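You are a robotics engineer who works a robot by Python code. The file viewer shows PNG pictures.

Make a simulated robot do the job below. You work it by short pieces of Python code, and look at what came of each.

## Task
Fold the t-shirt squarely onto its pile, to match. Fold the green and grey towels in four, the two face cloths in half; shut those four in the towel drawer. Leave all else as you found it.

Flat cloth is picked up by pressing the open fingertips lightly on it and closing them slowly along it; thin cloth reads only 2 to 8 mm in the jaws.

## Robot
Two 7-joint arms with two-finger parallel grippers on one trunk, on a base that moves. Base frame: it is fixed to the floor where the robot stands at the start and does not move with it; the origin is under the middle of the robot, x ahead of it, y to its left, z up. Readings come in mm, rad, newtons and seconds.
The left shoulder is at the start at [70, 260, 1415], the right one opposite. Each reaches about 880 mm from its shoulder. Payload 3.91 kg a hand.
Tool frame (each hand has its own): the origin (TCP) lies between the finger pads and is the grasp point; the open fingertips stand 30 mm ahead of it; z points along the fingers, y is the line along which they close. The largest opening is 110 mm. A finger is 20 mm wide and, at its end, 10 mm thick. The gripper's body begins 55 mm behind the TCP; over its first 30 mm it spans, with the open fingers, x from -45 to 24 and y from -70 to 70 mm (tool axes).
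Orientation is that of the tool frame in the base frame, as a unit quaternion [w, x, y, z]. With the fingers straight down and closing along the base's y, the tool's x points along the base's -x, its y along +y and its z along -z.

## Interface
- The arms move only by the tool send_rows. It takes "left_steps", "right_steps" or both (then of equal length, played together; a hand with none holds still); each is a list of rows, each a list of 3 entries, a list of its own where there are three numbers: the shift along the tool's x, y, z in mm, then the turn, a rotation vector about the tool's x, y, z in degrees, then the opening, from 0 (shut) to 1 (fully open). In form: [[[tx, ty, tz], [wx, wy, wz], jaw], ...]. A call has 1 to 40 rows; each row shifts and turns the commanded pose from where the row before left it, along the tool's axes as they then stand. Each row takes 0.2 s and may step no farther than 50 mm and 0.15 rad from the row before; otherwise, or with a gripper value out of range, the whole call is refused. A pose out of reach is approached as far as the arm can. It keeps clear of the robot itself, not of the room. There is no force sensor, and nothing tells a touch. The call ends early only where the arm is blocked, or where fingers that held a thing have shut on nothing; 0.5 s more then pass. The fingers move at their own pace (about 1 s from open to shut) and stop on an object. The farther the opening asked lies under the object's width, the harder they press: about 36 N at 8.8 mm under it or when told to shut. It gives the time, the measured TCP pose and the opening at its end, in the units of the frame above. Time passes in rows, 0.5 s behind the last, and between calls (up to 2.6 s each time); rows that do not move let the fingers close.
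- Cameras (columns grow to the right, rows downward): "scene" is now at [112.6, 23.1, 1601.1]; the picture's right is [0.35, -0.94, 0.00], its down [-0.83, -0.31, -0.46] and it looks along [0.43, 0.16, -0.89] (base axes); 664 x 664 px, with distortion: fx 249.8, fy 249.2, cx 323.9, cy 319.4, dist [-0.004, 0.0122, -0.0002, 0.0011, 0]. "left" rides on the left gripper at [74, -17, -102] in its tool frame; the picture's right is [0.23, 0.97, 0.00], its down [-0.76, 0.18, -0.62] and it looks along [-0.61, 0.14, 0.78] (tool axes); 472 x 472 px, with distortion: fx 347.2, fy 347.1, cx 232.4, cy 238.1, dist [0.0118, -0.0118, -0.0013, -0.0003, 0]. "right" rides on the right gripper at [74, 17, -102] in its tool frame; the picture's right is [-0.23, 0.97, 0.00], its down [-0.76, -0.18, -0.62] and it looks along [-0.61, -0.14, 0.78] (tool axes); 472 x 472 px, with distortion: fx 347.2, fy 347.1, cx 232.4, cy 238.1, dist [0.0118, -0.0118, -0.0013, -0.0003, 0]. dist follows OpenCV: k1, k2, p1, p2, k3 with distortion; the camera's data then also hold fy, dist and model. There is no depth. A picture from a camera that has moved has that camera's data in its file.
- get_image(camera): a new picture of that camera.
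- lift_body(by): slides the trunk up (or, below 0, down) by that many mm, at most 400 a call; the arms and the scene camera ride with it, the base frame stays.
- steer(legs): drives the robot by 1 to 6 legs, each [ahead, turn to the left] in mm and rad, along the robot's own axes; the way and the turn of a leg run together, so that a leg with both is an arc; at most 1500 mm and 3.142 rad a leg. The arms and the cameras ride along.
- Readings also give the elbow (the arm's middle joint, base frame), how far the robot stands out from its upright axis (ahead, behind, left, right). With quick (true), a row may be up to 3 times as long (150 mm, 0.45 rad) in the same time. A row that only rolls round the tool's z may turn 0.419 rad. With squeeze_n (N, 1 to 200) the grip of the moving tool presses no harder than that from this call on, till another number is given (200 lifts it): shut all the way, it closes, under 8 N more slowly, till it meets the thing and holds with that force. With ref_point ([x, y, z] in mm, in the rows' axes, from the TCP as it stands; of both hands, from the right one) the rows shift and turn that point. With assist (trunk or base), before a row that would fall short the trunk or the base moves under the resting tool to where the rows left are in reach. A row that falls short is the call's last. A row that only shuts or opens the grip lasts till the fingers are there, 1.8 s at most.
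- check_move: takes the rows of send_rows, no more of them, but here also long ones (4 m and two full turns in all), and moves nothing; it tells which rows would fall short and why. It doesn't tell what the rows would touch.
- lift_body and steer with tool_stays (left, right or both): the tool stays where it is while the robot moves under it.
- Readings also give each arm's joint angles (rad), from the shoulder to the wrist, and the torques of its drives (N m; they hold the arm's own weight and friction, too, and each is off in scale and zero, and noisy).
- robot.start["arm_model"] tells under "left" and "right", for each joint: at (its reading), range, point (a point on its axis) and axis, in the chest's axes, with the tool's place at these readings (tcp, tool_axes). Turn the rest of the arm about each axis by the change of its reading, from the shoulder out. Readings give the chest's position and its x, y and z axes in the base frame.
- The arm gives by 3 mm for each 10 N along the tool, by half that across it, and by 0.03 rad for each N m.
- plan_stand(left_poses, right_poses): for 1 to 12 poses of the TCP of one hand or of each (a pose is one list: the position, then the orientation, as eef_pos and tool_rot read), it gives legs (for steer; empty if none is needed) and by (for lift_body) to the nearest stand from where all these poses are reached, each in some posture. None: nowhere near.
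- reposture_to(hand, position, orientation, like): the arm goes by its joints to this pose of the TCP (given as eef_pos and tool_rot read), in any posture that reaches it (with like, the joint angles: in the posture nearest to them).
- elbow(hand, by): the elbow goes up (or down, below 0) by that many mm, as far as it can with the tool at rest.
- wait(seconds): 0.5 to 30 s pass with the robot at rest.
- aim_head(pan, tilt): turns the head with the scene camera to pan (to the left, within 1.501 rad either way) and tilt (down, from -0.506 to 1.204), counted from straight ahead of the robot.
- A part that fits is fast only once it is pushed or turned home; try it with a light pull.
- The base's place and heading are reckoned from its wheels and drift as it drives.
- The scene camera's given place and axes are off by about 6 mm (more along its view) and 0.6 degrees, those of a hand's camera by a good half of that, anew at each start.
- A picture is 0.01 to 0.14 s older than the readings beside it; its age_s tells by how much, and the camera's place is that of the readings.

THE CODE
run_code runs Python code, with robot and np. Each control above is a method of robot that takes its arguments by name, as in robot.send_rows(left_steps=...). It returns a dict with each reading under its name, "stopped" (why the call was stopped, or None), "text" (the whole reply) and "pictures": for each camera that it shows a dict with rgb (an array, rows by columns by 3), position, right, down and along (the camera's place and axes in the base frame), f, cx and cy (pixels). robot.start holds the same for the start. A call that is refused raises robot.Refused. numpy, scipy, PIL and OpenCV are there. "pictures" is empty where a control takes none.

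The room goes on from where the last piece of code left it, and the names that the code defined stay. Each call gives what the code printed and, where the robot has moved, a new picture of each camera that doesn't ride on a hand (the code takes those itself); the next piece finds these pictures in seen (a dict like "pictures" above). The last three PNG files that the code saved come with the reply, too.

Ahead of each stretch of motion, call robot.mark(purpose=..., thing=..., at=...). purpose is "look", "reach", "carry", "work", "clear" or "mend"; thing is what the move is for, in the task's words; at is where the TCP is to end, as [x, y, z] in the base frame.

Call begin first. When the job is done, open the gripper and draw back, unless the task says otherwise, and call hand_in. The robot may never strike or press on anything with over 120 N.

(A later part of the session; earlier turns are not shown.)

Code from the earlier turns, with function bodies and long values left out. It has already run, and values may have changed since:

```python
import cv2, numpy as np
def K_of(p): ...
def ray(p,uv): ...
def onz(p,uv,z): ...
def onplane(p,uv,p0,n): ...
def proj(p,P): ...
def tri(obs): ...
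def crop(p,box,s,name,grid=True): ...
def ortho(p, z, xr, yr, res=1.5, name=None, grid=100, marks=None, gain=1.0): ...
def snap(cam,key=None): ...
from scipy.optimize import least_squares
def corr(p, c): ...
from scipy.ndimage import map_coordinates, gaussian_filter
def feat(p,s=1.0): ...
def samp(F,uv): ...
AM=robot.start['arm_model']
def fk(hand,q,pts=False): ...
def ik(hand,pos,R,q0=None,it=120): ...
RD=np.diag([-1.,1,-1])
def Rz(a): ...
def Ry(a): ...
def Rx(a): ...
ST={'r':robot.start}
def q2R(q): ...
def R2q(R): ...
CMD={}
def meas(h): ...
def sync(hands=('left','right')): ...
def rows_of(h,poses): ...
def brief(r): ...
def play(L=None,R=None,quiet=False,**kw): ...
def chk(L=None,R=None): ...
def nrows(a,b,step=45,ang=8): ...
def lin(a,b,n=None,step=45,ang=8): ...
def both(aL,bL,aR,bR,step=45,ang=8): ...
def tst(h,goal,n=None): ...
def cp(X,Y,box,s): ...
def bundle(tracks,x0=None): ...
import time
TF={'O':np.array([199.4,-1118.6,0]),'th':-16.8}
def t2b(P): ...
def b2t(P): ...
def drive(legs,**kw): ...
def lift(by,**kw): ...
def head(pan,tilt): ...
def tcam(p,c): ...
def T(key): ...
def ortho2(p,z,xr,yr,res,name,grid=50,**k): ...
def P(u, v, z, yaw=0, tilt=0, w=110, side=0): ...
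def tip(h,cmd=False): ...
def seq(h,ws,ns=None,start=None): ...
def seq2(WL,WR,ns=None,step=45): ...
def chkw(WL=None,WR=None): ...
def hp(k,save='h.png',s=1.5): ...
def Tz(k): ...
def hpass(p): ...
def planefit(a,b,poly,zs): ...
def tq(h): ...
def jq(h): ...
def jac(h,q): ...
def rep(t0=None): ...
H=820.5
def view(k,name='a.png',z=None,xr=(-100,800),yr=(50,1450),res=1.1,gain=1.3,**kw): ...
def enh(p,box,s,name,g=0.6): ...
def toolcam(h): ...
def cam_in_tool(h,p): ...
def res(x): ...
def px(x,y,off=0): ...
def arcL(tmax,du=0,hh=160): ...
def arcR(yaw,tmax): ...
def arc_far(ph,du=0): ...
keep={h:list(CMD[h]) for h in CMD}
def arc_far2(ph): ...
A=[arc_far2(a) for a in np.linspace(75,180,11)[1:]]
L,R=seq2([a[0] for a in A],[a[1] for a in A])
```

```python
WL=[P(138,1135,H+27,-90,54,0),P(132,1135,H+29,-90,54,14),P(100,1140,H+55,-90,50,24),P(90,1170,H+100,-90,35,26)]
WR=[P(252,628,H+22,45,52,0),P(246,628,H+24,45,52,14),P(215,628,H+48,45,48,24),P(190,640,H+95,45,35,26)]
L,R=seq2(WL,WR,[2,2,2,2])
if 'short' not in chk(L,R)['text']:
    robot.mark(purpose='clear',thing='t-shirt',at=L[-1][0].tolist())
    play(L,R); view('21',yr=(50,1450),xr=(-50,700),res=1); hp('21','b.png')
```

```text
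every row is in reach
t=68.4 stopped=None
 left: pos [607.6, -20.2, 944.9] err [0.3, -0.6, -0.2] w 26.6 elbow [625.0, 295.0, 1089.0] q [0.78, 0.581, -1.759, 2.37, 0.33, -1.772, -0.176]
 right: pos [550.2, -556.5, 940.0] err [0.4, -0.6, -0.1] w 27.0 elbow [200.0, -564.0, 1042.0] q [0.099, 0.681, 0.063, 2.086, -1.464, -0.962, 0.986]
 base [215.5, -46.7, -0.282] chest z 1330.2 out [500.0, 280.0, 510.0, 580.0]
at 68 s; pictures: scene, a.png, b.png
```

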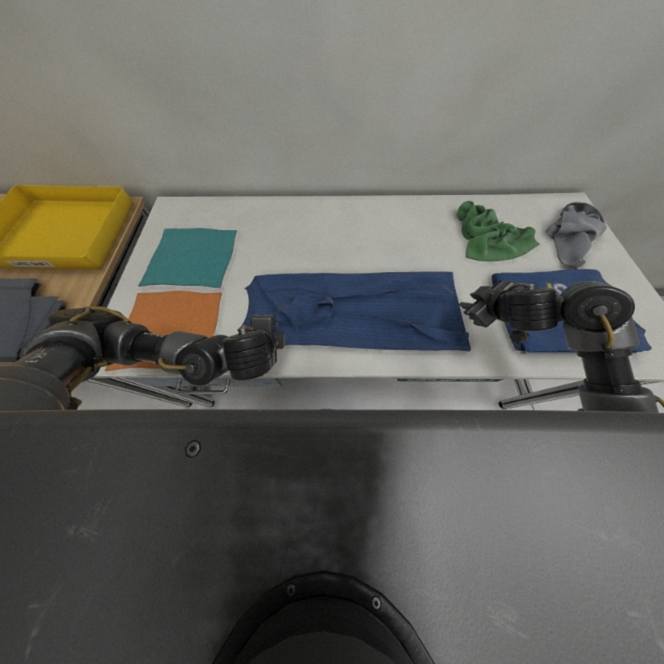

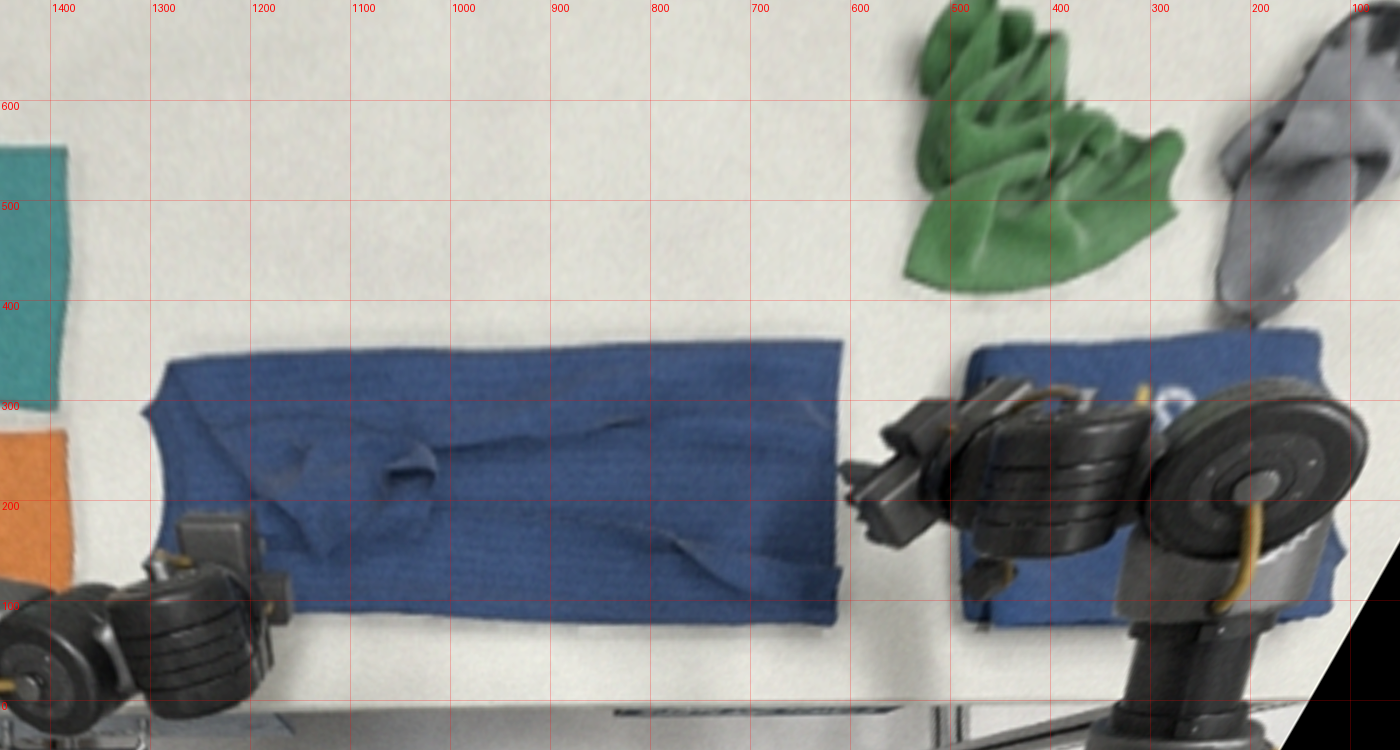

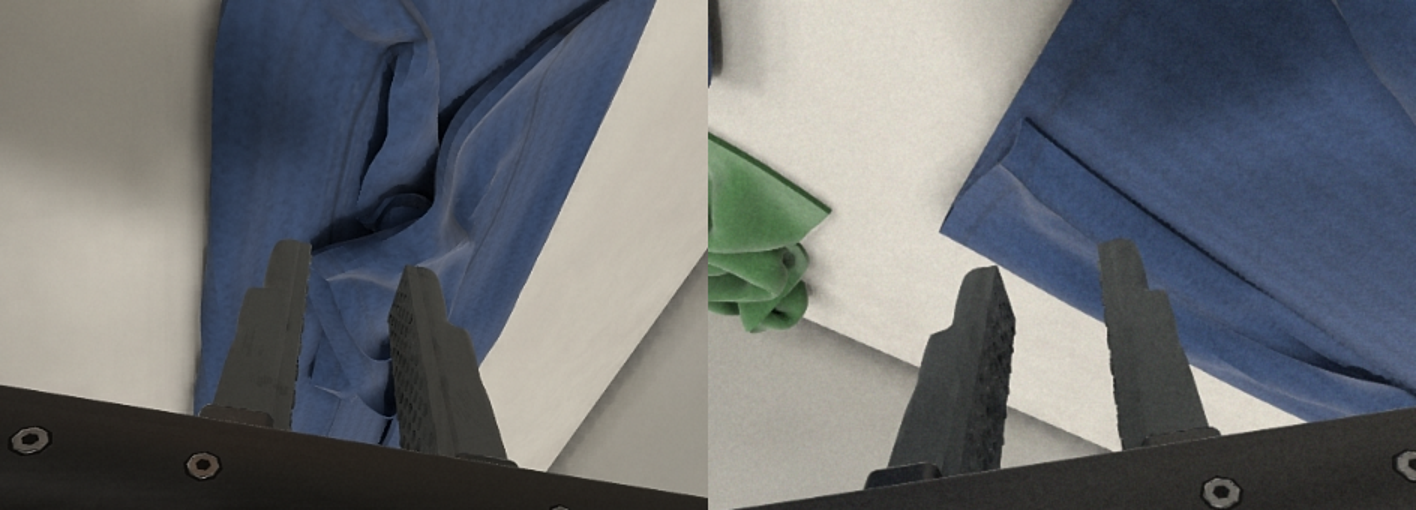

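```python
def stand_now():
    b=ST['r']['robot x, y, heading']; p=b2t([b[0],b[1],0]); return (p[0],p[1],np.degrees(b[2])-TF['th'],ST['r']['chest position'][2])
def rel(pose,st):
    # pose (base frame) -> chest frame of a robot at stand st=(u,v,psi,chest z)
    c=t2b([st[0],st[1],0]); c[2]=st[3]; M=Rz(st[2]+TF['th'])
    return M.T@(np.array(pose[0])-c), M.T@pose[1], pose[2]
def asif(pose,st):
    p,R,j=rel(pose,st); n=stand_now(); c=t2b([n[0],n[1],0]); c[2]=n[3]; M=Rz(n[2]+TF['th'])
    return (c+M@p, M@R, j)
def segbox(a,b,lo,hi):
    s=np.linspace(0,1,12)[:,None]; X=a+(b-a)*s; return np.linalg.norm(X-np.clip(X,lo,hi),axis=1).min()
def margin(h,q):
    Tt,Rt,Pp,Ax=fk(h,q,True); rg=np.array(AM[h]['range'])
    m=np.minimum(q-rg[:,0],rg[:,1]-q); m[3]+=0.15
    j7c=-0.25 if h=='left' else 0.25
    lim=-1.72-0.3*np.clip((abs(q[6]-j7c)-0.5)/0.4,0,1)
    body=min(segbox(Pp[2]+(Pp[3]-Pp[2])*.15,Pp[3],[-130,-185,-240],[130,185,75])-55,segbox(Pp[3],Pp[5],[-130,-185,-240],[130,185,75])-55)
    return min(m.min(),q[5]-lim,body/200)
rng=np.random.default_rng(0)
def postures(h,p,R,n=14):
    out=[]
    for i in range(n):
        q0=np.array([rng.uniform(0,.9),rng.uniform(-.2,.7),rng.uniform(-.9,.6),rng.uniform(.8,2),rng.uniform(-.5,.5),-1.5,rng.uniform(-2.5,2.5)])
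        q,e,Pp=ik(h,p,R,q0,60)
        if e<1.5: out.append((margin(h,q),q,Pp[3]))
    out.sort(key=lambda t:-t[0]); return out
def best(h,pose,st,tag=''):
    p,R,_=rel(pose,st); o=postures(h,p,R)
    print(tag,h,p.round(0),(f'margin {o[0][0]:.2f} q {o[0][1].round(2)} elbow {o[0][2].round(0)}' if o else 'NONE')); return o[0][1] if o else None
S1=(-220,765,-35,1415); S2=(-79,624,-55,1415)
for yr_,yl_ in ((-90,-90),(90,90),(-45,45),(135,-135)):
    print('yaws',yr_,yl_)
    best('right',P(95,632,H,yr_),S1,'pick');best('left',P(338,628,H,yl_),S1,'pick')
    best('right',P(90,205,H+45,yr_),S2,'lay');best('left',P(332,205,H+45,yl_),S2,'lay')
```

```text
yaws -90 -90
pick right [ 334.   72. -564.] margin -0.18 q [ 0.14 -0.17 -0.86  1.41 -0.12 -1.63  1.95] elbow [ 141. -172. -362.]
pick left [ 536.  208. -564.] margin 0.20 q [ 0.54  0.12 -0.22  0.97 -1.21 -1.33  0.37] elbow [ 290.  300. -307.]
lay right [ 440. -102. -520.] margin 0.01 q [ 0.17 -0.04 -0.46  1.62  0.16 -1.8   0.92] elbow [ 160. -230. -367.]
lay left [ 579.   96. -520.] margin 0.15 q [ 0.79 -0.03 -0.46  0.71 -1.18 -1.25  0.91] elbow [ 357.  233. -247.]
yaws 90 90
pick right [ 334.   72. -564.] margin -0.17 q [ 0.31 -0.23 -0.72  1.18 -1.35 -1.53 -0.08] elbow [ 204. -152. -338.]
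pick left [ 536.  208. -564.] margin 0.21 q [ 0.57  0.15 -0.31  0.95 -1.25 -1.27 -2.68] elbow [ 298.  308. -300.]
lay right [ 440. -102. -520.] margin 0.03 q [ 0.18 -0.02 -0.53  1.62  0.33 -1.8  -2.33] elbow [ 165. -236. -367.]
lay left [ 579.   96. -520.] margin 0.19 q [ 0.88 -0.01 -0.73  0.63 -1.25 -1.   -2.04] elbow [ 377.  237. -222.]
yaws -45 45
pick right [ 334.   72. -564.] margin -0.18 q [ 0.14 -0.17 -0.88  1.41 -0.01 -1.63  1.08] elbow [ 141. -172. -362.]
pick left [ 536.  208. -564.] margin 0.08 q [ 0.36 -0.02 -0.05  1.21 -0.35 -1.57  1.8 ] elbow [ 233.  251. -343.]
lay right [ 440. -102. -520.] margin -0.07 q [ 0.28  0.03 -0.76  1.56  0.9  -1.84 -0.32] elbow [ 195. -250. -358.]
lay left [ 579.   96. -520.] margin 0.05 q [ 0.82 -0.02 -0.54  0.68 -1.21 -1.17 -2.95] elbow [ 364.  235. -239.]
yaws 135 -135
pick right [ 334.   72. -564.] margin -0.18 q [ 0.14 -0.18 -0.84  1.4  -0.19 -1.63 -1.92] elbow [ 142. -171. -362.]
pick left [ 536.  208. -564.] margin 0.25 q [ 0.9   0.32 -1.27  0.97 -1.21 -0.54  0.28] elbow [ 363.  352. -222.]
lay right [ 440. -102. -520.] margin 0.11 q [ 0.32  0.04 -0.86  1.52  1.12 -1.87  2.69] elbow [ 210. -253. -353.]
lay left [ 579.   96. -520.] margin 0.11 q [ 0.71 -0.07 -0.3   0.79 -1.05 -1.4  -0.07] elbow [ 338.  225. -266.]
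at 68 s; pictures: none, as the robot has not moved
```

```python
def repost(h,pose,like=None):
    kw=dict(hand=h,position=[float(a) for a in pose[0]],orientation=R2q(pose[1]))
    if like is not None: kw['like']=[float(a) for a in like]
    r=robot.reposture_to(**kw); ST['r']=r; sync([h]); brief(r); return r
def natural(h,pose,q0):
    p,R,_=rel(pose,stand_now()); q,e,Pp=ik(h,p,R,q0); print(h,p.round(),q.round(2),round(e,1),Pp[3].round()); return q
robot.mark(purpose='reach',thing='t-shirt',at=P(95,632,H)[0].tolist())
lift(85)
S1=(-230,745,-35,1415)
pl=asif(P(345,620,H+110,-90,12),S1); pr=asif(P(110,600,H+95,90,5),S1)
ql=natural('left',pl,[0.45,0.05,-0.2,1.3,-0.1,-1.5,-0.8]); qr=natural('right',pr,[0.3,0.0,-0.8,1.6,0,-1.8,-1.3])
repost('left',pl,ql); repost('right',pr,qr)
```

```text
t=70.0 stopped=None
 left: pos [607.9, -20.3, 1029.5] err [0.0, 0.0, 0.0] w 26.6 elbow [625.0, 295.0, 1175.0] q [0.778, 0.581, -1.758, 2.367, 0.318, -1.77, -0.166]
 right: pos [550.5, -556.5, 1024.3] err [0.0, 0.0, 0.0] w 27.0 elbow [199.0, -565.0, 1128.0] q [0.096, 0.686, 0.058, 2.08, -1.45, -0.956, 0.976]
 base [215.5, -46.7, -0.282] chest z 1415.7 out [500.0, 280.0, 510.0, 580.0]
left [ 538.  224. -455.] [ 0.31  0.07 -0.25  1.65 -0.04 -1.8  -0.69] 0.0 [ 215.  281. -350.]
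right [ 360.   75. -470.] [ 0.18 -0.18 -0.87  1.67  0.01 -1.84 -1.3 ] 0.0 [ 156. -169. -358.]
t=72.9 stopped=None
 left: pos [794.4, 18.2, 960.1] err [0.0, 0.0, 0.0] w 26.6 elbow [500.0, 162.0, 1066.0] q [0.318, 0.072, -0.246, 1.641, -0.051, -1.792, -0.688]
 right: pos [550.1, -556.2, 1024.7] err [-0.4, 0.3, 0.4] w 27.0 elbow [199.0, -565.0, 1129.0] q [0.096, 0.686, 0.058, 2.08, -1.449, -0.956, 0.974]
 base [215.5, -46.7, -0.282] chest z 1416.0 out [590.0, 280.0, 340.0, 580.0]
Traceback (most recent call last):
  File "code40", line 13, in <module>
    repost('left',pl,ql); repost('right',pr,qr)
                          ~~~~~~^^^^^^^^^^^^^^^
  File "code40", line 5, in repost
    r=robot.reposture_to(**kw); ST['r']=r; sync([h]); brief(r); return r
Refused: it found no way there; nothing moved
at 73 s; pictures: scene
```

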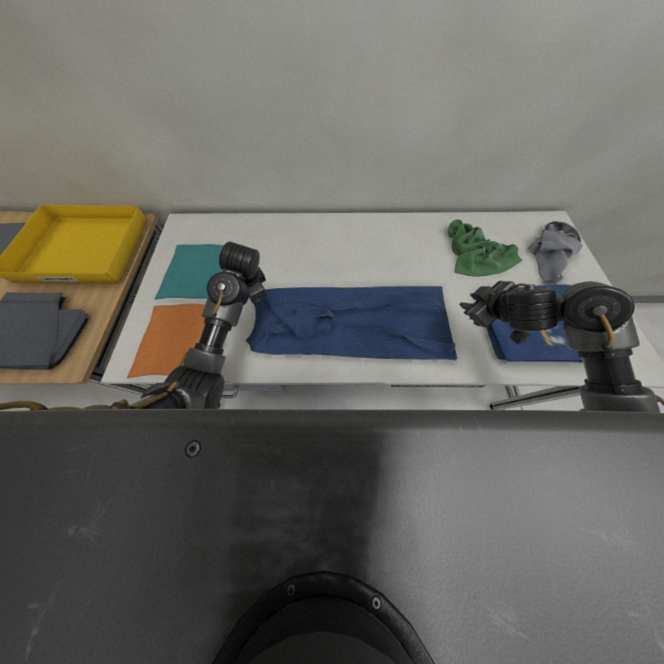

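```python
def RP(x,y,z,yaw=0,tilt=0,w=26,side=0):
    # fingertip pose in the robot's present frame (z absolute)
    n=stand_now(); c=t2b([n[0],n[1],0]); M=Rz(n[2]+TF['th'])
    R=M@Ry(-tilt)@Rx(side)@Rz(yaw)@RD
    return (c+M@np.array([x,y,z])-30*R[:,2],R,w/110)
def oracle(h,pose):
    t=robot.check_move(**{h+'_steps':rows_of(h,[pose])})['text']
    if 'short' not in t: return 'ok '
    if 'another posture' in t: return 'alt'
    return ' - '
for z in (H,H+95):
    print('z',z)
    for x in (250,300,350,400,450,500,550):
        print(x,[oracle('right',RP(x,y,z,125)) for y in (-100,-50,0,50,100,150)])
```

```text
z 820.5
250 ['ok ', 'ok ', 'ok ', 'ok ', ' - ', ' - ']
300 ['ok ', 'ok ', 'ok ', 'ok ', 'ok ', ' - ']
350 ['ok ', 'ok ', 'ok ', 'ok ', 'ok ', ' - ']
400 ['ok ', 'ok ', 'ok ', 'ok ', 'ok ', ' - ']
450 ['ok ', 'ok ', 'ok ', 'ok ', ' - ', ' - ']
500 ['ok ', 'ok ', 'ok ', 'ok ', ' - ', ' - ']
550 ['ok ', 'ok ', 'ok ', ' - ', ' - ', ' - ']
z 915.5
250 ['ok ', 'ok ', 'ok ', 'ok ', 'ok ', ' - ']
300 ['ok ', 'ok ', 'ok ', 'ok ', 'ok ', ' - ']
350 ['ok ', 'ok ', 'ok ', 'ok ', 'ok ', ' - ']
400 ['ok ', 'ok ', 'ok ', 'ok ', 'ok ', ' - ']
450 ['ok ', 'ok ', 'ok ', 'ok ', 'ok ', ' - ']
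500 ['ok ', 'ok ', 'ok ', 'ok ', 'ok ', ' - ']
550 ['ok ', 'ok ', 'ok ', 'ok ', ' - ', ' - ']
at 73 s; pictures: scene
```

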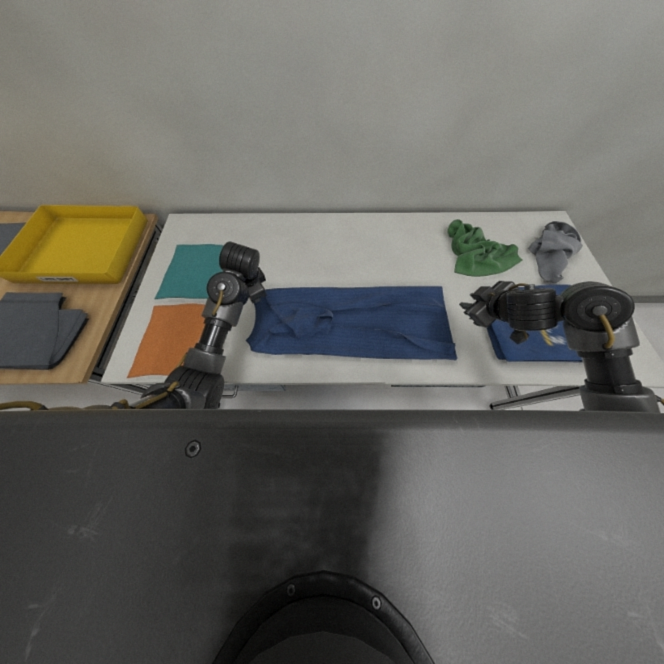

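```python
for g in (RP(400,-30,H+100,125,8),RP(420,-120,H+105,110,10),RP(440,-220,H+120,100,12),RP(460,-320,H+140,80,20)):
    q=natural('right',g,[0.2,0.0,-0.4,1.6,0,-1.8,-1.3])
    try:
        repost('right',g,q); break
    except robot.Refused as e: print(e)
```

```text
right [ 396.  -30. -466.] [ 0.13 -0.05 -0.66  1.84 -0.15 -1.87 -1.38] 0.0 [ 144. -223. -370.]
t=76.0 stopped=None
 left: pos [794.6, 18.2, 960.4] err [0.2, 0.0, 0.3] w 26.6 elbow [500.0, 162.0, 1066.0] q [0.319, 0.073, -0.248, 1.641, -0.051, -1.792, -0.688]
 right: pos [587.6, -184.9, 950.1] err [0.0, 0.0, 0.0] w 27.0 elbow [293.0, -302.0, 1046.0] q [0.14, -0.051, -0.661, 1.834, -0.145, -1.871, -1.377]
 base [215.5, -46.7, -0.282] chest z 1415.9 out [590.0, 280.0, 340.0, 320.0]
at 76 s; pictures: scene
```

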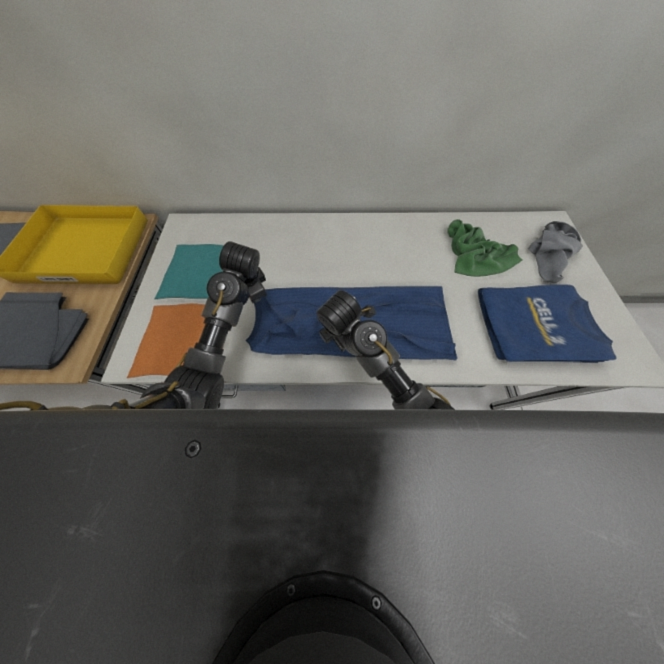

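```python
def tstand(items,label=''):
    WL=[asif(l,s) for l,r,s in items]; WR=[asif(r,s) for l,r,s in items]
    print(label,'L',[rel(l,s)[0][:2].round().astype(int).tolist() for l,r,s in items]); print('  R',[rel(r,s)[0][:2].round().astype(int).tolist() for l,r,s in items])
    return chkw(WL,WR)
def hem(v,z,t,ul=318,ur=107,w=0):
    return P(ul,v,H+z,-90,t*.7,w,-t*.7),P(ur,v,H+z,90,t*.7,w,-t*.7)
S1=(-220,760,-35,1415); S2=(-85,620,-55,1415)
it=[(*hem(630,40,0,330,95),S1),(*hem(630,0,0,330,95),S1),(*hem(590,45,8),S1),(*hem(520,125,22),S1),(*hem(450,175,30),S1),(*hem(450,175,30),S2),(*hem(380,185,28),S2),(*hem(300,140,15),S2),(*hem(205,45,0),S2)]
tstand(it,'hem')
```

```text
hem L [[525, 209], [525, 209], [534, 170], [568, 114], [604, 58], [356, 231], [414, 190], [486, 145], [571, 92]]
  R [[333, 74], [333, 74], [361, 49], [395, -7], [431, -63], [235, 58], [293, 18], [365, -28], [450, -81]]
left hand would fall short: row 7, 8, 9 (row 7: the arm would meet the robot's body; short by 12.0 mm and 0.0 rad; another posture of the arm reaches the last pose; with assist the robot looks for a place from which the rows are in reach)
right hand would fall short: row 1, 2, 6, 7 (row 1: the arm would meet the robot's body; short by 22.0 mm and 0.017 rad; another posture of the arm reaches the last pose; with assist the robot looks for a place from which the rows are in reach)
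at 76 s; pictures: scene
```

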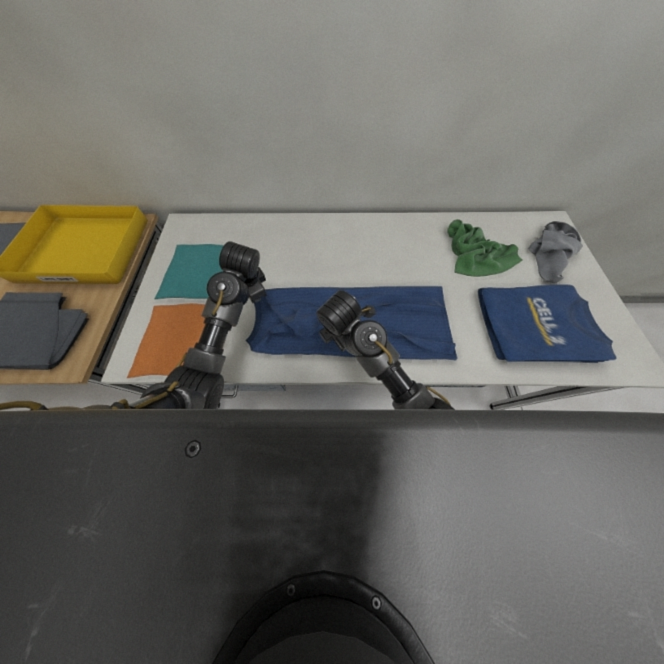

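```python
S1=(-235,805,-33,1415); S2=(-105,650,-54,1415)
it=[(*hem(630,40,0,330,95),S1),(*hem(630,0,0,330,95),S1),(*hem(590,45,10),S1),(*hem(520,120,25),S1),(*hem(420,165,35),S1),(*hem(420,165,35),S2),(*hem(360,160,30),S2),(*hem(280,110,15),S2),(*hem(205,45,0),S2)]
tstand(it,'hem')
```

```text
hem L [[569, 161], [569, 161], [576, 122], [607, 65], [657, -17], [418, 205], [469, 170], [540, 124], [609, 81]]
  R [[372, 33], [372, 33], [399, 7], [430, -50], [480, -132], [294, 34], [345, -1], [416, -47], [485, -90]]
right hand would fall short: row 1, 2, 6 (row 1: the arm would meet the robot's body; short by 19.0 mm and 0.035 rad; another posture of the arm reaches the last pose; with assist the robot looks for a place from which the rows are in reach)
at 76 s; pictures: scene
```

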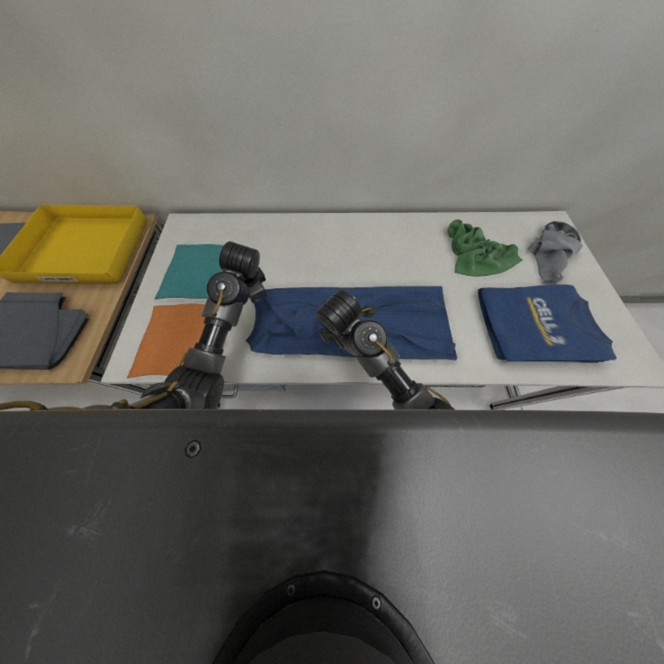

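```python
for yaw in (100,123,150,170):
    print(yaw,[oracle('right',RP(372,y,H+40,yaw)) for y in (-30,-10,10,33,60)])
for x in (300,340,380,420,460,500):
    print(x,[oracle('right',RP(x,y,H,125)) for y in (-30,-10,10,33,60,90)])
print(robot.check_move(right_steps=rows_of('right',[RP(500,0,H+40,123),RP(372,33,H+40,123),RP(372,33,H,123)]))['text'])
```

```text
100 ['ok ', 'ok ', 'ok ', 'alt', 'alt']
123 ['ok ', 'ok ', 'ok ', 'alt', 'alt']
150 ['ok ', 'ok ', 'ok ', 'alt', 'alt']
170 ['ok ', 'ok ', 'ok ', 'alt', 'alt']
300 ['ok ', 'ok ', 'ok ', 'ok ', 'ok ', 'alt']
340 ['ok ', 'ok ', 'ok ', 'ok ', 'alt', 'alt']
380 ['ok ', 'ok ', 'ok ', 'alt', 'alt', 'alt']
420 ['ok ', 'ok ', 'alt', 'alt', 'alt', 'alt']
460 ['alt', 'alt', 'alt', 'alt', 'alt', ' - ']
500 ['alt', 'alt', 'alt', 'alt', 'alt', ' - ']
right hand would fall short: row 1, 2, 3 (row 1: the arm would meet the robot's body; short by 51.0 mm and 0.07 rad; another posture of the arm reaches the last pose; with assist the robot looks for a place from which the rows are in reach)
at 76 s; pictures: scene
```

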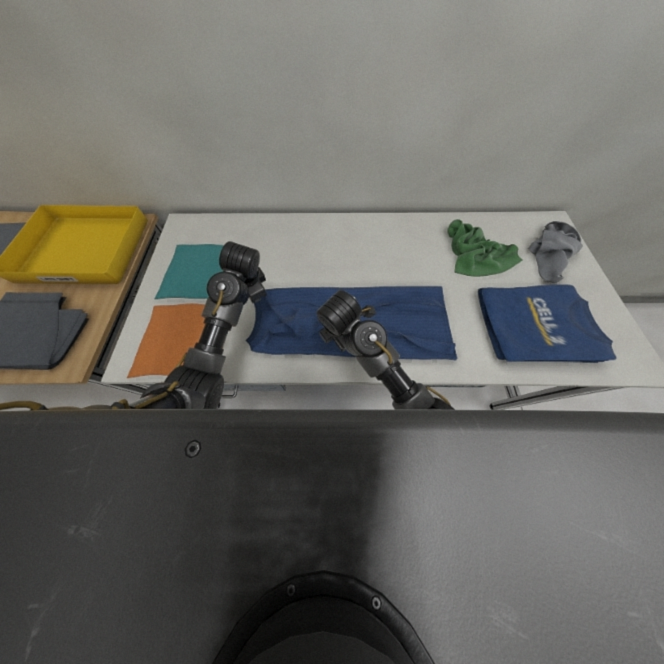

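```python
def elbow(h,by):
    r=robot.elbow(hand=h,by=by); ST['r']=r; brief(r); return r
elbow('right',45)
for x in (300,380,460,540):
    print(x,[oracle('right',RP(x,y,H,125)) for y in (-30,10,40,70,100)])
it=[(*hem(630,40,0,330,95),S1),(*hem(630,0,0,330,95),S1),(*hem(590,45,10),S1),(*hem(520,120,25),S1),(*hem(420,165,35),S1),(*hem(420,165,35),S2),(*hem(360,160,30),S2),(*hem(280,110,15),S2),(*hem(205,45,0),S2)]
tstand(it,'hem')
```

```text
t=77.8 stopped=None
 left: pos [794.8, 18.6, 959.8] err [0.4, 0.4, -0.3] w 26.6 elbow [500.0, 162.0, 1066.0] q [0.318, 0.073, -0.248, 1.642, -0.051, -1.792, -0.688]
 right: pos [588.0, -185.5, 949.8] err [0.4, -0.6, -0.3] w 27.0 elbow [388.0, -380.0, 1087.0] q [0.506, 0.11, -1.375, 1.758, 1.196, -1.979, -1.984]
 base [215.5, -46.7, -0.282] chest z 1415.7 out [590.0, 280.0, 340.0, 330.0]
300 ['ok ', 'ok ', 'ok ', 'alt', 'alt']
380 ['ok ', 'ok ', 'alt', 'alt', 'alt']
460 ['alt', 'alt', 'alt', 'alt', ' - ']
540 ['alt', 'alt', ' - ', ' - ', ' - ']
hem L [[569, 161], [569, 161], [576, 122], [607, 65], [657, -17], [418, 205], [469, 170], [540, 124], [609, 81]]
  R [[372, 33], [372, 33], [399, 7], [430, -50], [480, -132], [294, 34], [345, -1], [416, -47], [485, -90]]
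right hand would fall short: row 1, 2, 6 (row 1: the arm would meet the robot's body; short by 10.0 mm and 0.017 rad; another posture of the arm reaches the last pose; with assist the robot looks for a place from which the rows are in reach)
at 78 s; pictures: scene
```

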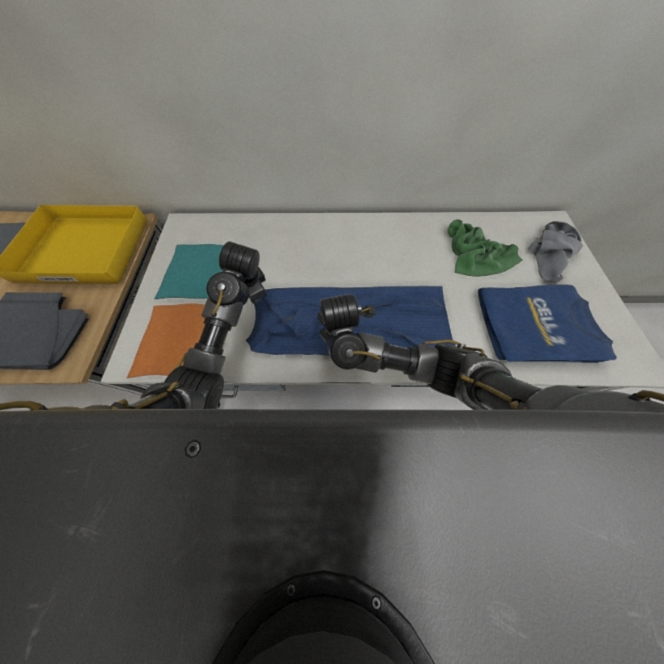

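```python
def okseq(items):
    WL=[asif(l,s) for l,r,s in items]; WR=[asif(r,s) for l,r,s in items]
    try: t=robot.check_move(left_steps=rows_of('left',WL),right_steps=rows_of('right',WR))['text']
    except robot.Refused as e: return 'refused '+str(e)
    if 'short' not in t: return 'OK'
    import re
    return ' | '.join(l[:1]+':'+re.search(r'row ([\d, ]+)',l).group(1)+re.search(r'\(row \d+: ([^;]*)',l).group(1)[-22:] for l in t.split('\n') if 'short' in l)
t_=time.time()
for S1 in ((-235,825,-29,1415),(-215,815,-32,1415),(-200,820,-35,1415),(-180,820,-40,1415)):
  for S2 in ((-100,675,-50,1415),(-90,680,-54,1415),(-120,660,-45,1415)):
    it=[(*hem(630,40,0,330,95),S1),(*hem(630,0,0,330,95),S1),(*hem(590,45,10),S1),(*hem(520,120,25),S1),(*hem(420,165,35),S1),(*hem(420,165,35),S2),(*hem(360,160,30),S2),(*hem(280,110,15),S2),(*hem(205,45,0),S2)]
    print(S1,S2,okseq(it))
print(time.time()-t_)
```

```text
(-235, 825, -29, 1415) (-100, 675, -50, 1415) r:6  meet the robot's body
(-235, 825, -29, 1415) (-90, 680, -54, 1415) r:6  meet the robot's body
(-235, 825, -29, 1415) (-120, 660, -45, 1415) l:9  meet the robot's body | r:6  meet the robot's body
(-215, 815, -32, 1415) (-100, 675, -50, 1415) r:6  meet the robot's body
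(-215, 815, -32, 1415) (-90, 680, -54, 1415) r:6  meet the robot's body
(-215, 815, -32, 1415) (-120, 660, -45, 1415) l:9  meet the robot's body | r:6  meet the robot's body
(-200, 820, -35, 1415) (-100, 675, -50, 1415) r:6  meet the robot's body
(-200, 820, -35, 1415) (-90, 680, -54, 1415) r:6  meet the robot's body
(-200, 820, -35, 1415) (-120, 660, -45, 1415) l:9  meet the robot's body | r:6  meet the robot's body
(-180, 820, -40, 1415) (-100, 675, -50, 1415) r:6  meet the robot's body
(-180, 820, -40, 1415) (-90, 680, -54, 1415) r:6  meet the robot's body
(-180, 820, -40, 1415) (-120, 660, -45, 1415) l:9  meet the robot's body | r:6  meet the robot's body
15.175877571105957
at 78 s; pictures: scene
```

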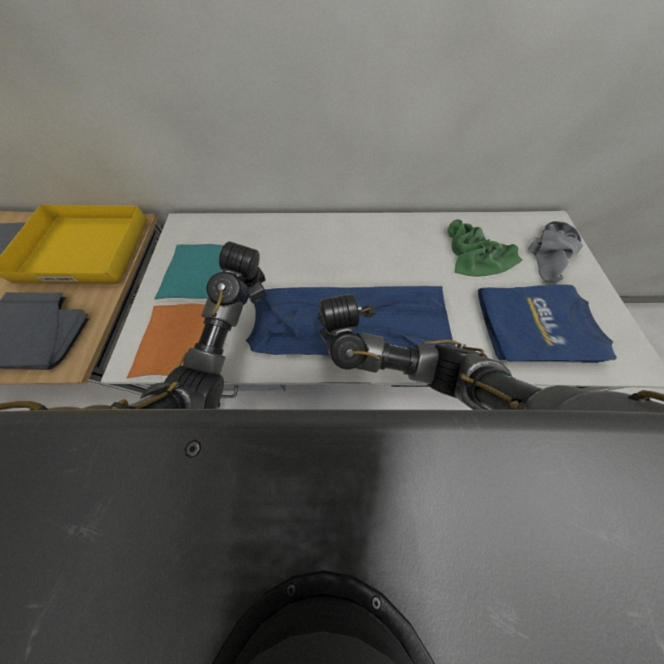

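```python
for S1,S2 in (((-180,820,-40,1415),(-90,690,-54,1415)),((-170,820,-42,1415),(-85,700,-56,1415))):
  for vm,zm,tm in ((360,150,30),(330,130,25),(390,150,28)):
    it=[(*hem(630,40,0,330,95),S1),(*hem(630,0,0,330,95),S1),(*hem(590,45,10),S1),(*hem(520,115,22),S1),(*hem(440,155,30),S1),(*hem(vm,zm,tm),S1),(*hem(vm,zm,tm),S2),(*hem(280,105,15),S2),(*hem(205,45,0),S2)]
    print(S1,S2,vm,okseq(it))
```

```text
(-180, 820, -40, 1415) (-90, 690, -54, 1415) 360 OK
(-180, 820, -40, 1415) (-90, 690, -54, 1415) 330 OK
(-180, 820, -40, 1415) (-90, 690, -54, 1415) 390 OK
(-170, 820, -42, 1415) (-85, 700, -56, 1415) 360 OK
(-170, 820, -42, 1415) (-85, 700, -56, 1415) 330 OK
(-170, 820, -42, 1415) (-85, 700, -56, 1415) 390 OK
at 78 s; pictures: scene
```

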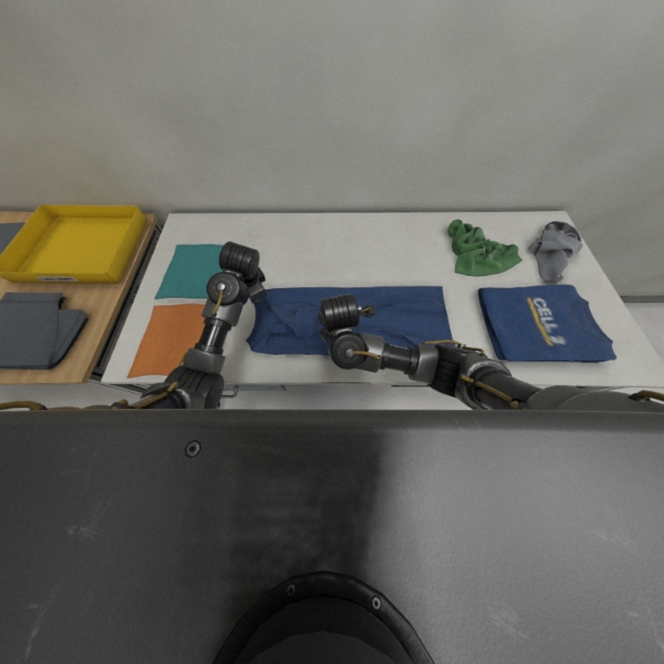

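```python
def goto(u,v,psi,back=False,**kw):
    n=stand_now(); d=np.array([u-n[0],v-n[1]]); a=np.degrees(np.arctan2(d[1],d[0])); D=np.linalg.norm(d)
    if back: a+=180; D=-D
    wrap=lambda x:(x+180)%360-180
    legs=[[0,np.radians(wrap(a-n[2]))],[D,0],[0,np.radians(wrap(psi-a))]]
    legs=[[float(l[0]),float(l[1])] for l in legs if abs(l[0])>1 or abs(l[1])>0.01]
    print(legs); return drive(legs,**kw)
robot.mark(purpose='reach',thing='t-shirt',at=P(95,630,H)[0].tolist())
goto(-200,825,-42)
head(0.1,1.05)
view('22',yr=(-50,1450),xr=(-50,800),res=1.1); hp('22','b.png')
print(tip('left'),tip('right'))
```

```text
[[0.0, -1.151954575462543], [226.42169750873524, 0.0], [0.0, 0.40770097528987737]]
t=84.0 stopped=None
 left: pos [708.8, -626.9, 960.3] err [0.0, 0.0, 0.0] w 26.6 elbow [596.0, -320.0, 1066.0] q [0.318, 0.073, -0.248, 1.644, -0.052, -1.794, -0.686]
 right: pos [418.6, -630.3, 950.0] err [0.0, 0.0, 0.0] w 27.0 elbow [138.0, -631.0, 1086.0] q [0.501, 0.11, -1.365, 1.759, 1.187, -1.976, -1.993]
 base [246.0, -268.4, -1.044] chest z 1415.7 out [590.0, 280.0, 340.0, 330.0]
 base in table frame [-201.  827.] -43.0
[351.334 616.82  931.07 ] [ 71.515 527.372 920.403]
at 85 s; pictures: scene, a.png, b.png
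```

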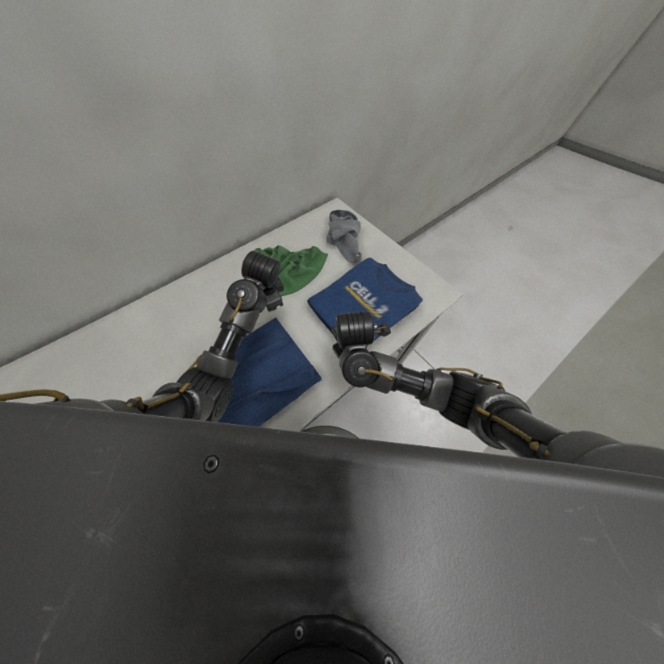

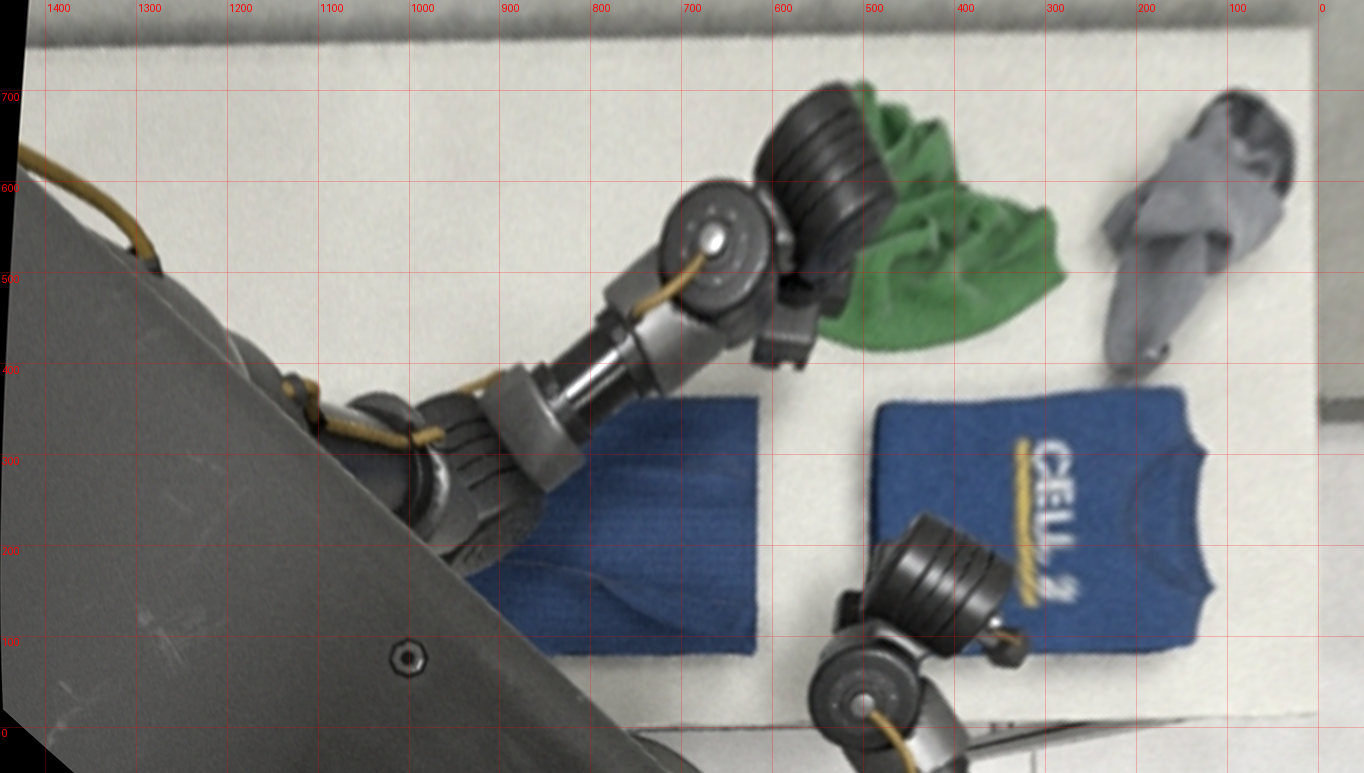

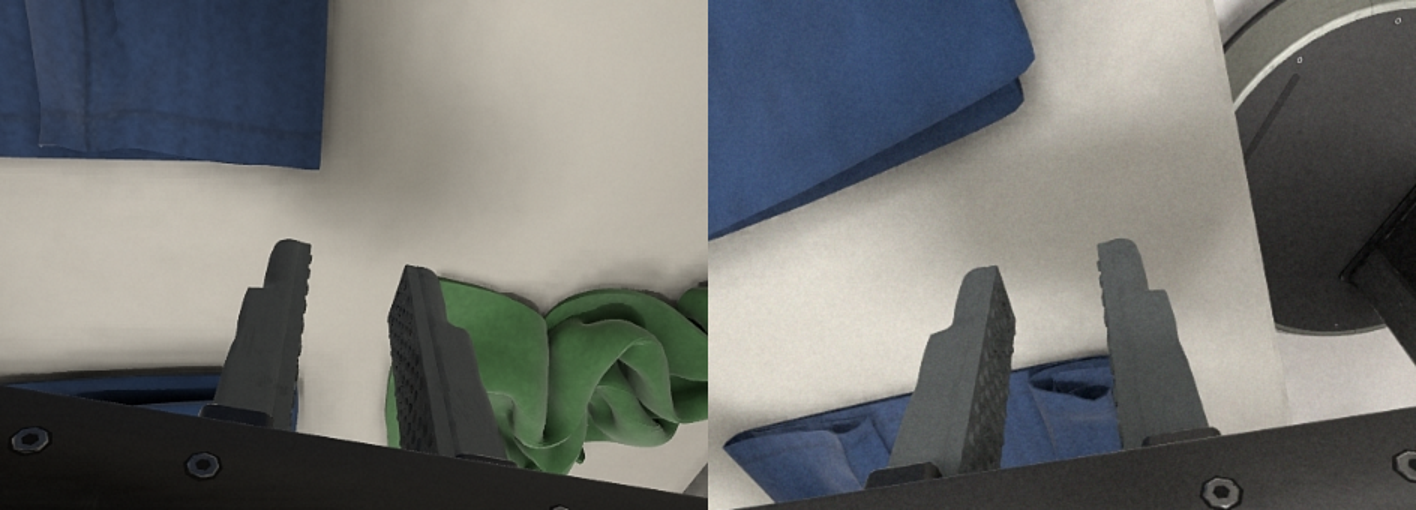

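```python
def register(key,apply=True,rng_=28):
    p=T(key); G=[gaussian_filter(p['rgb'].astype(float).mean(2),0.6)]; 
    rgb=p['rgb'].astype(float); S=[gaussian_filter(rgb.max(2)-rgb.min(2),0.8)]
    obs=[]
    def probe(P0,n,kind):
        s=np.arange(-rng_,rng_+.1,0.5); X=np.array(P0)+s[:,None]*np.array(n); uv=proj(p,X)
        if uv.min()<3 or uv.max()>660: return
        g=samp(G,uv)[:,0]; sat=samp(S,uv)[:,0]
        if g.min()<70 or sat.max()>28 or g[:10].mean()<150: return
        d=-np.gradient(gaussian_filter(g,3)); i=int(np.argmax(d))
        if d[i]<0.6 or i<6 or i>len(s)-7: return
        obs.append((X[i,:2],np.array(n[:2],float),np.dot(P0[:2],n[:2]),kind))
    for v in np.arange(40,1720,30): probe([760,v,H],[1,0,0],'far')
    for u in np.arange(250,740,25): probe([u,0,H],[0,-1,0],'right'); probe([u,1748,H],[0,1,0],'left')
    c=np.array([380,875.])
    def res(x): return np.array([((Rz(x[2])[:2,:2]@(o[0]-c))+c+x[:2])@o[1]-o[2] for o in obs]+[x[0]/100,x[1]/100,x[2]/10])
    s=least_squares(res,np.zeros(3),loss='cauchy',f_scale=2); x=s.x
    kinds={k:(sum(o[3]==k for o in obs),round(float(np.median([f for f,o in zip(s.fun,obs) if o[3]==k] or [0])),1)) for k in ('far','right','left')}
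    print('register',x.round(2),kinds)
    if apply:
        # new = Rz(x2)(old-c)+c+t
        old0=Rz(-x[2])[:2,:2]@(-c-x[:2])+c
        TF['O']=t2b([old0[0],old0[1],0]); TF['th']-=x[2]
    return x
TF_old={k:(v.copy() if hasattr(v,'copy') else v) for k,v in TF.items()}
register('s3',False); register('s21',False)
register('s22'); print(stand_now())
print('far hem corner (l)',onz(T('l22'),[px(320,169),px(328,0),px(0,157)],H+6))
print('near hem corner (r)',onz(T('r22'),[px(1110,354,708),px(725,440,708)],H+6))
for z in (845,855,865): print(z,'pile corner r',onz(T('r22'),[px(1035,62,708),px(708,236,708)],z).round(1).tolist())
print('pile lower corner',onz(T('r22'),[px(1023,103,708)],H+8))
ortho(T('s22'),853,(0,420),(80,720),res=0.5,name='a.png',grid=50,gain=1.3)
```

```text
register [ 5.94  2.03 -0.35] {'far': (54, -0.2), 'right': (14, 0.3), 'left': (1, 2.4)}
register [ 7.2  -1.02 -0.44] {'far': (55, -0.0), 'right': (10, 0.1), 'left': (2, 0.9)}
register [ 2.08 -0.52 -0.88] {'far': (40, 0.1), 'right': (17, 0.2), 'left': (0, 0.0)}
(np.float64(-199.70529334035476), np.float64(835.8358946103104), np.float64(-43.9011640049427), 1415.7)
far hem corner (l) [[357.252 610.826 826.5  ]
 [357.995 674.772 826.5  ]
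 [227.625 616.158 826.5  ]]
near hem corner (r) [[ 84.827 620.747 826.5  ]
 [358.852 614.672 826.5  ]]
845 pile corner r [[66.1, 482.3, 845.0], [238.0, 492.7, 845.0]]
855 pile corner r [[64.1, 481.9, 855.0], [227.8, 491.8, 855.0]]
865 pile corner r [[62.2, 481.5, 865.0], [217.6, 491.0, 865.0]]
pile lower corner [[ 79.37  494.232 828.5  ]]
at 85 s; pictures: a.png
```

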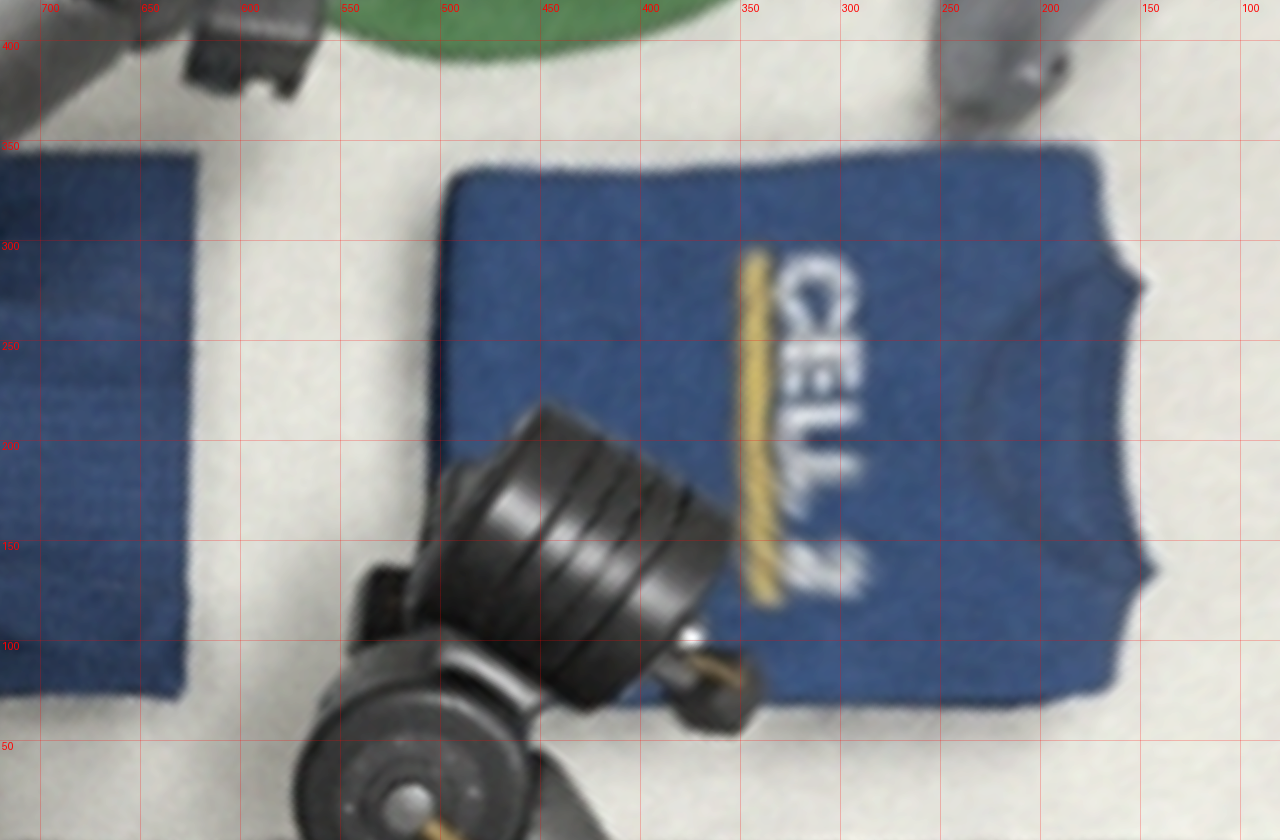

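```python
L,R=seq2([P(338,628,H+25,-90,0,28),P(338,628,H+3.2,-90,0,28)],[P(102,637,H+25,90,0,28),P(102,637,H+3.5,90,0,28)],[4,3])
if 'short' not in chk(L,R)['text']:
    play(L[:-3],R[:-3],quiet=True); hp('23','a.png')
    print('far hem corner');ortho(T('l23'),H+6,(280,400),(580,700),res=0.25,name='b.png',grid=20,gain=1.6)
    ortho(T('r23'),H+6,(50,170),(580,700),res=0.25,name='c.png',grid=20,gain=1.6); brief(ST['r'])
```

```text
right hand would fall short: row 4, 5, 6, 7 (row 4: the arm would meet the robot's body; short by 30.0 mm and 0.052 rad; another posture of the arm reaches the last pose; with assist the robot looks for a place from which the rows are in reach)
at 85 s; pictures: scene
```

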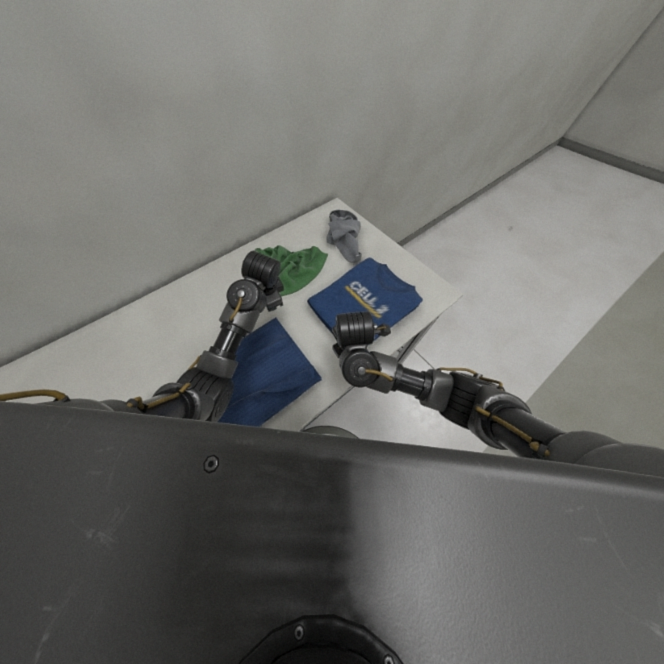

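```python
for sd in (8,14,20):
    print(sd,oracle('right',P(102,637,H+3,90,0,28,sd)))
n=stand_now()
for dpsi in (4,6,8):
    S1=(n[0],n[1],n[2]+dpsi,1415.7); S2=(-92,700,-56,1415.7)
    it=[(*hem(632,40,0,338,102),S1),(*hem(632,0,0,338,102),S1),(*hem(590,45,10),S1),(*hem(520,115,22),S1),(*hem(440,155,30),S1),(*hem(380,150,28),S1),(*hem(380,150,28),S2),(*hem(280,105,15),S2),(*hem(205,45,0),S2)]
    print(dpsi,okseq(it))
```

```text
8 alt
14 alt
20 alt
4 r:1, 2  meet the robot's body
6 OK
8 OK
at 85 s; pictures: scene
```

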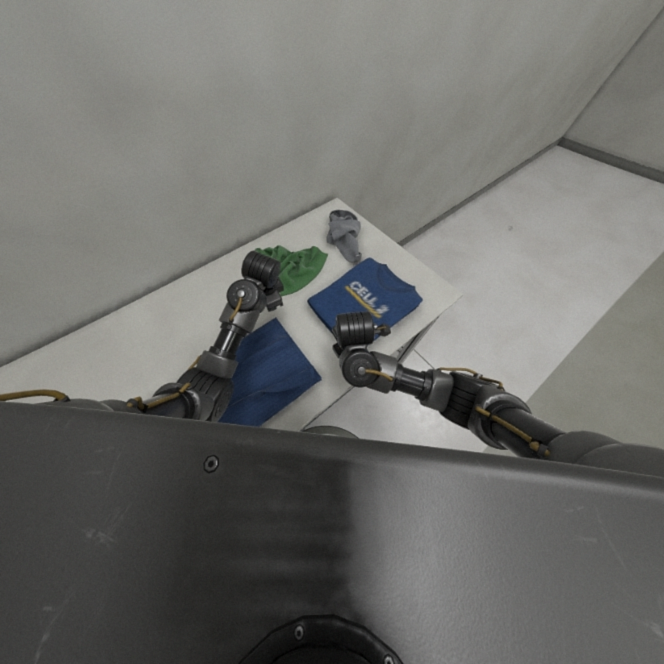

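```python
drive([[0,float(np.radians(7.3))]])
L,R=seq2([P(338,628,H+25,-90,0,28),P(338,628,H+3.2,-90,0,28)],[P(102,637,H+25,90,0,28),P(102,637,H+3.5,90,0,28)],[4,3])
if 'short' not in chk(L,R)['text']:
    play(L[:-3],R[:-3],quiet=True); hp('23','a.png')
    ortho(T('l23'),H+6,(280,400),(580,700),res=0.25,name='b.png',grid=20,gain=1.6)
    ortho(T('r23'),H+6,(50,170),(580,700),res=0.25,name='c.png',grid=20,gain=1.6); brief(ST['r'])
```

```text
t=86.6 stopped=None
 left: pos [750.2, -564.9, 960.3] err [0.0, 0.0, 0.0] w 26.6 elbow [599.0, -275.0, 1066.0] q [0.318, 0.073, -0.248, 1.644, -0.052, -1.794, -0.686]
 right: pos [463.1, -605.2, 949.9] err [0.0, 0.0, 0.0] w 27.0 elbow [185.0, -641.0, 1086.0] q [0.499, 0.11, -1.363, 1.759, 1.187, -1.976, -1.993]
 base [247.9, -272.7, -0.924] chest z 1415.6 out [590.0, 280.0, 340.0, 330.0]
 base in table frame [-197.  832.] -37.0
every row is in reach
t=87.8 stopped=None
 left: pos [704.9, -616.6, 875.8] err [-1.2, -0.9, 0.3] w 26.6 elbow [574.0, -335.0, 1083.0] q [0.414, -0.082, -0.194, 1.194, -0.033, -1.616, -0.689]
 right: pos [481.5, -543.1, 875.8] err [-0.1, -0.8, 0.3] w 27.0 elbow [203.0, -527.0, 1059.0] q [0.255, -0.12, -1.108, 1.445, 1.079, -1.773, -2.178]
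 base [247.9, -272.7, -0.924] chest z 1415.6 out [610.0, 280.0, 320.0, 320.0]
at 88 s; pictures: scene, a.png, b.png, c.png
```

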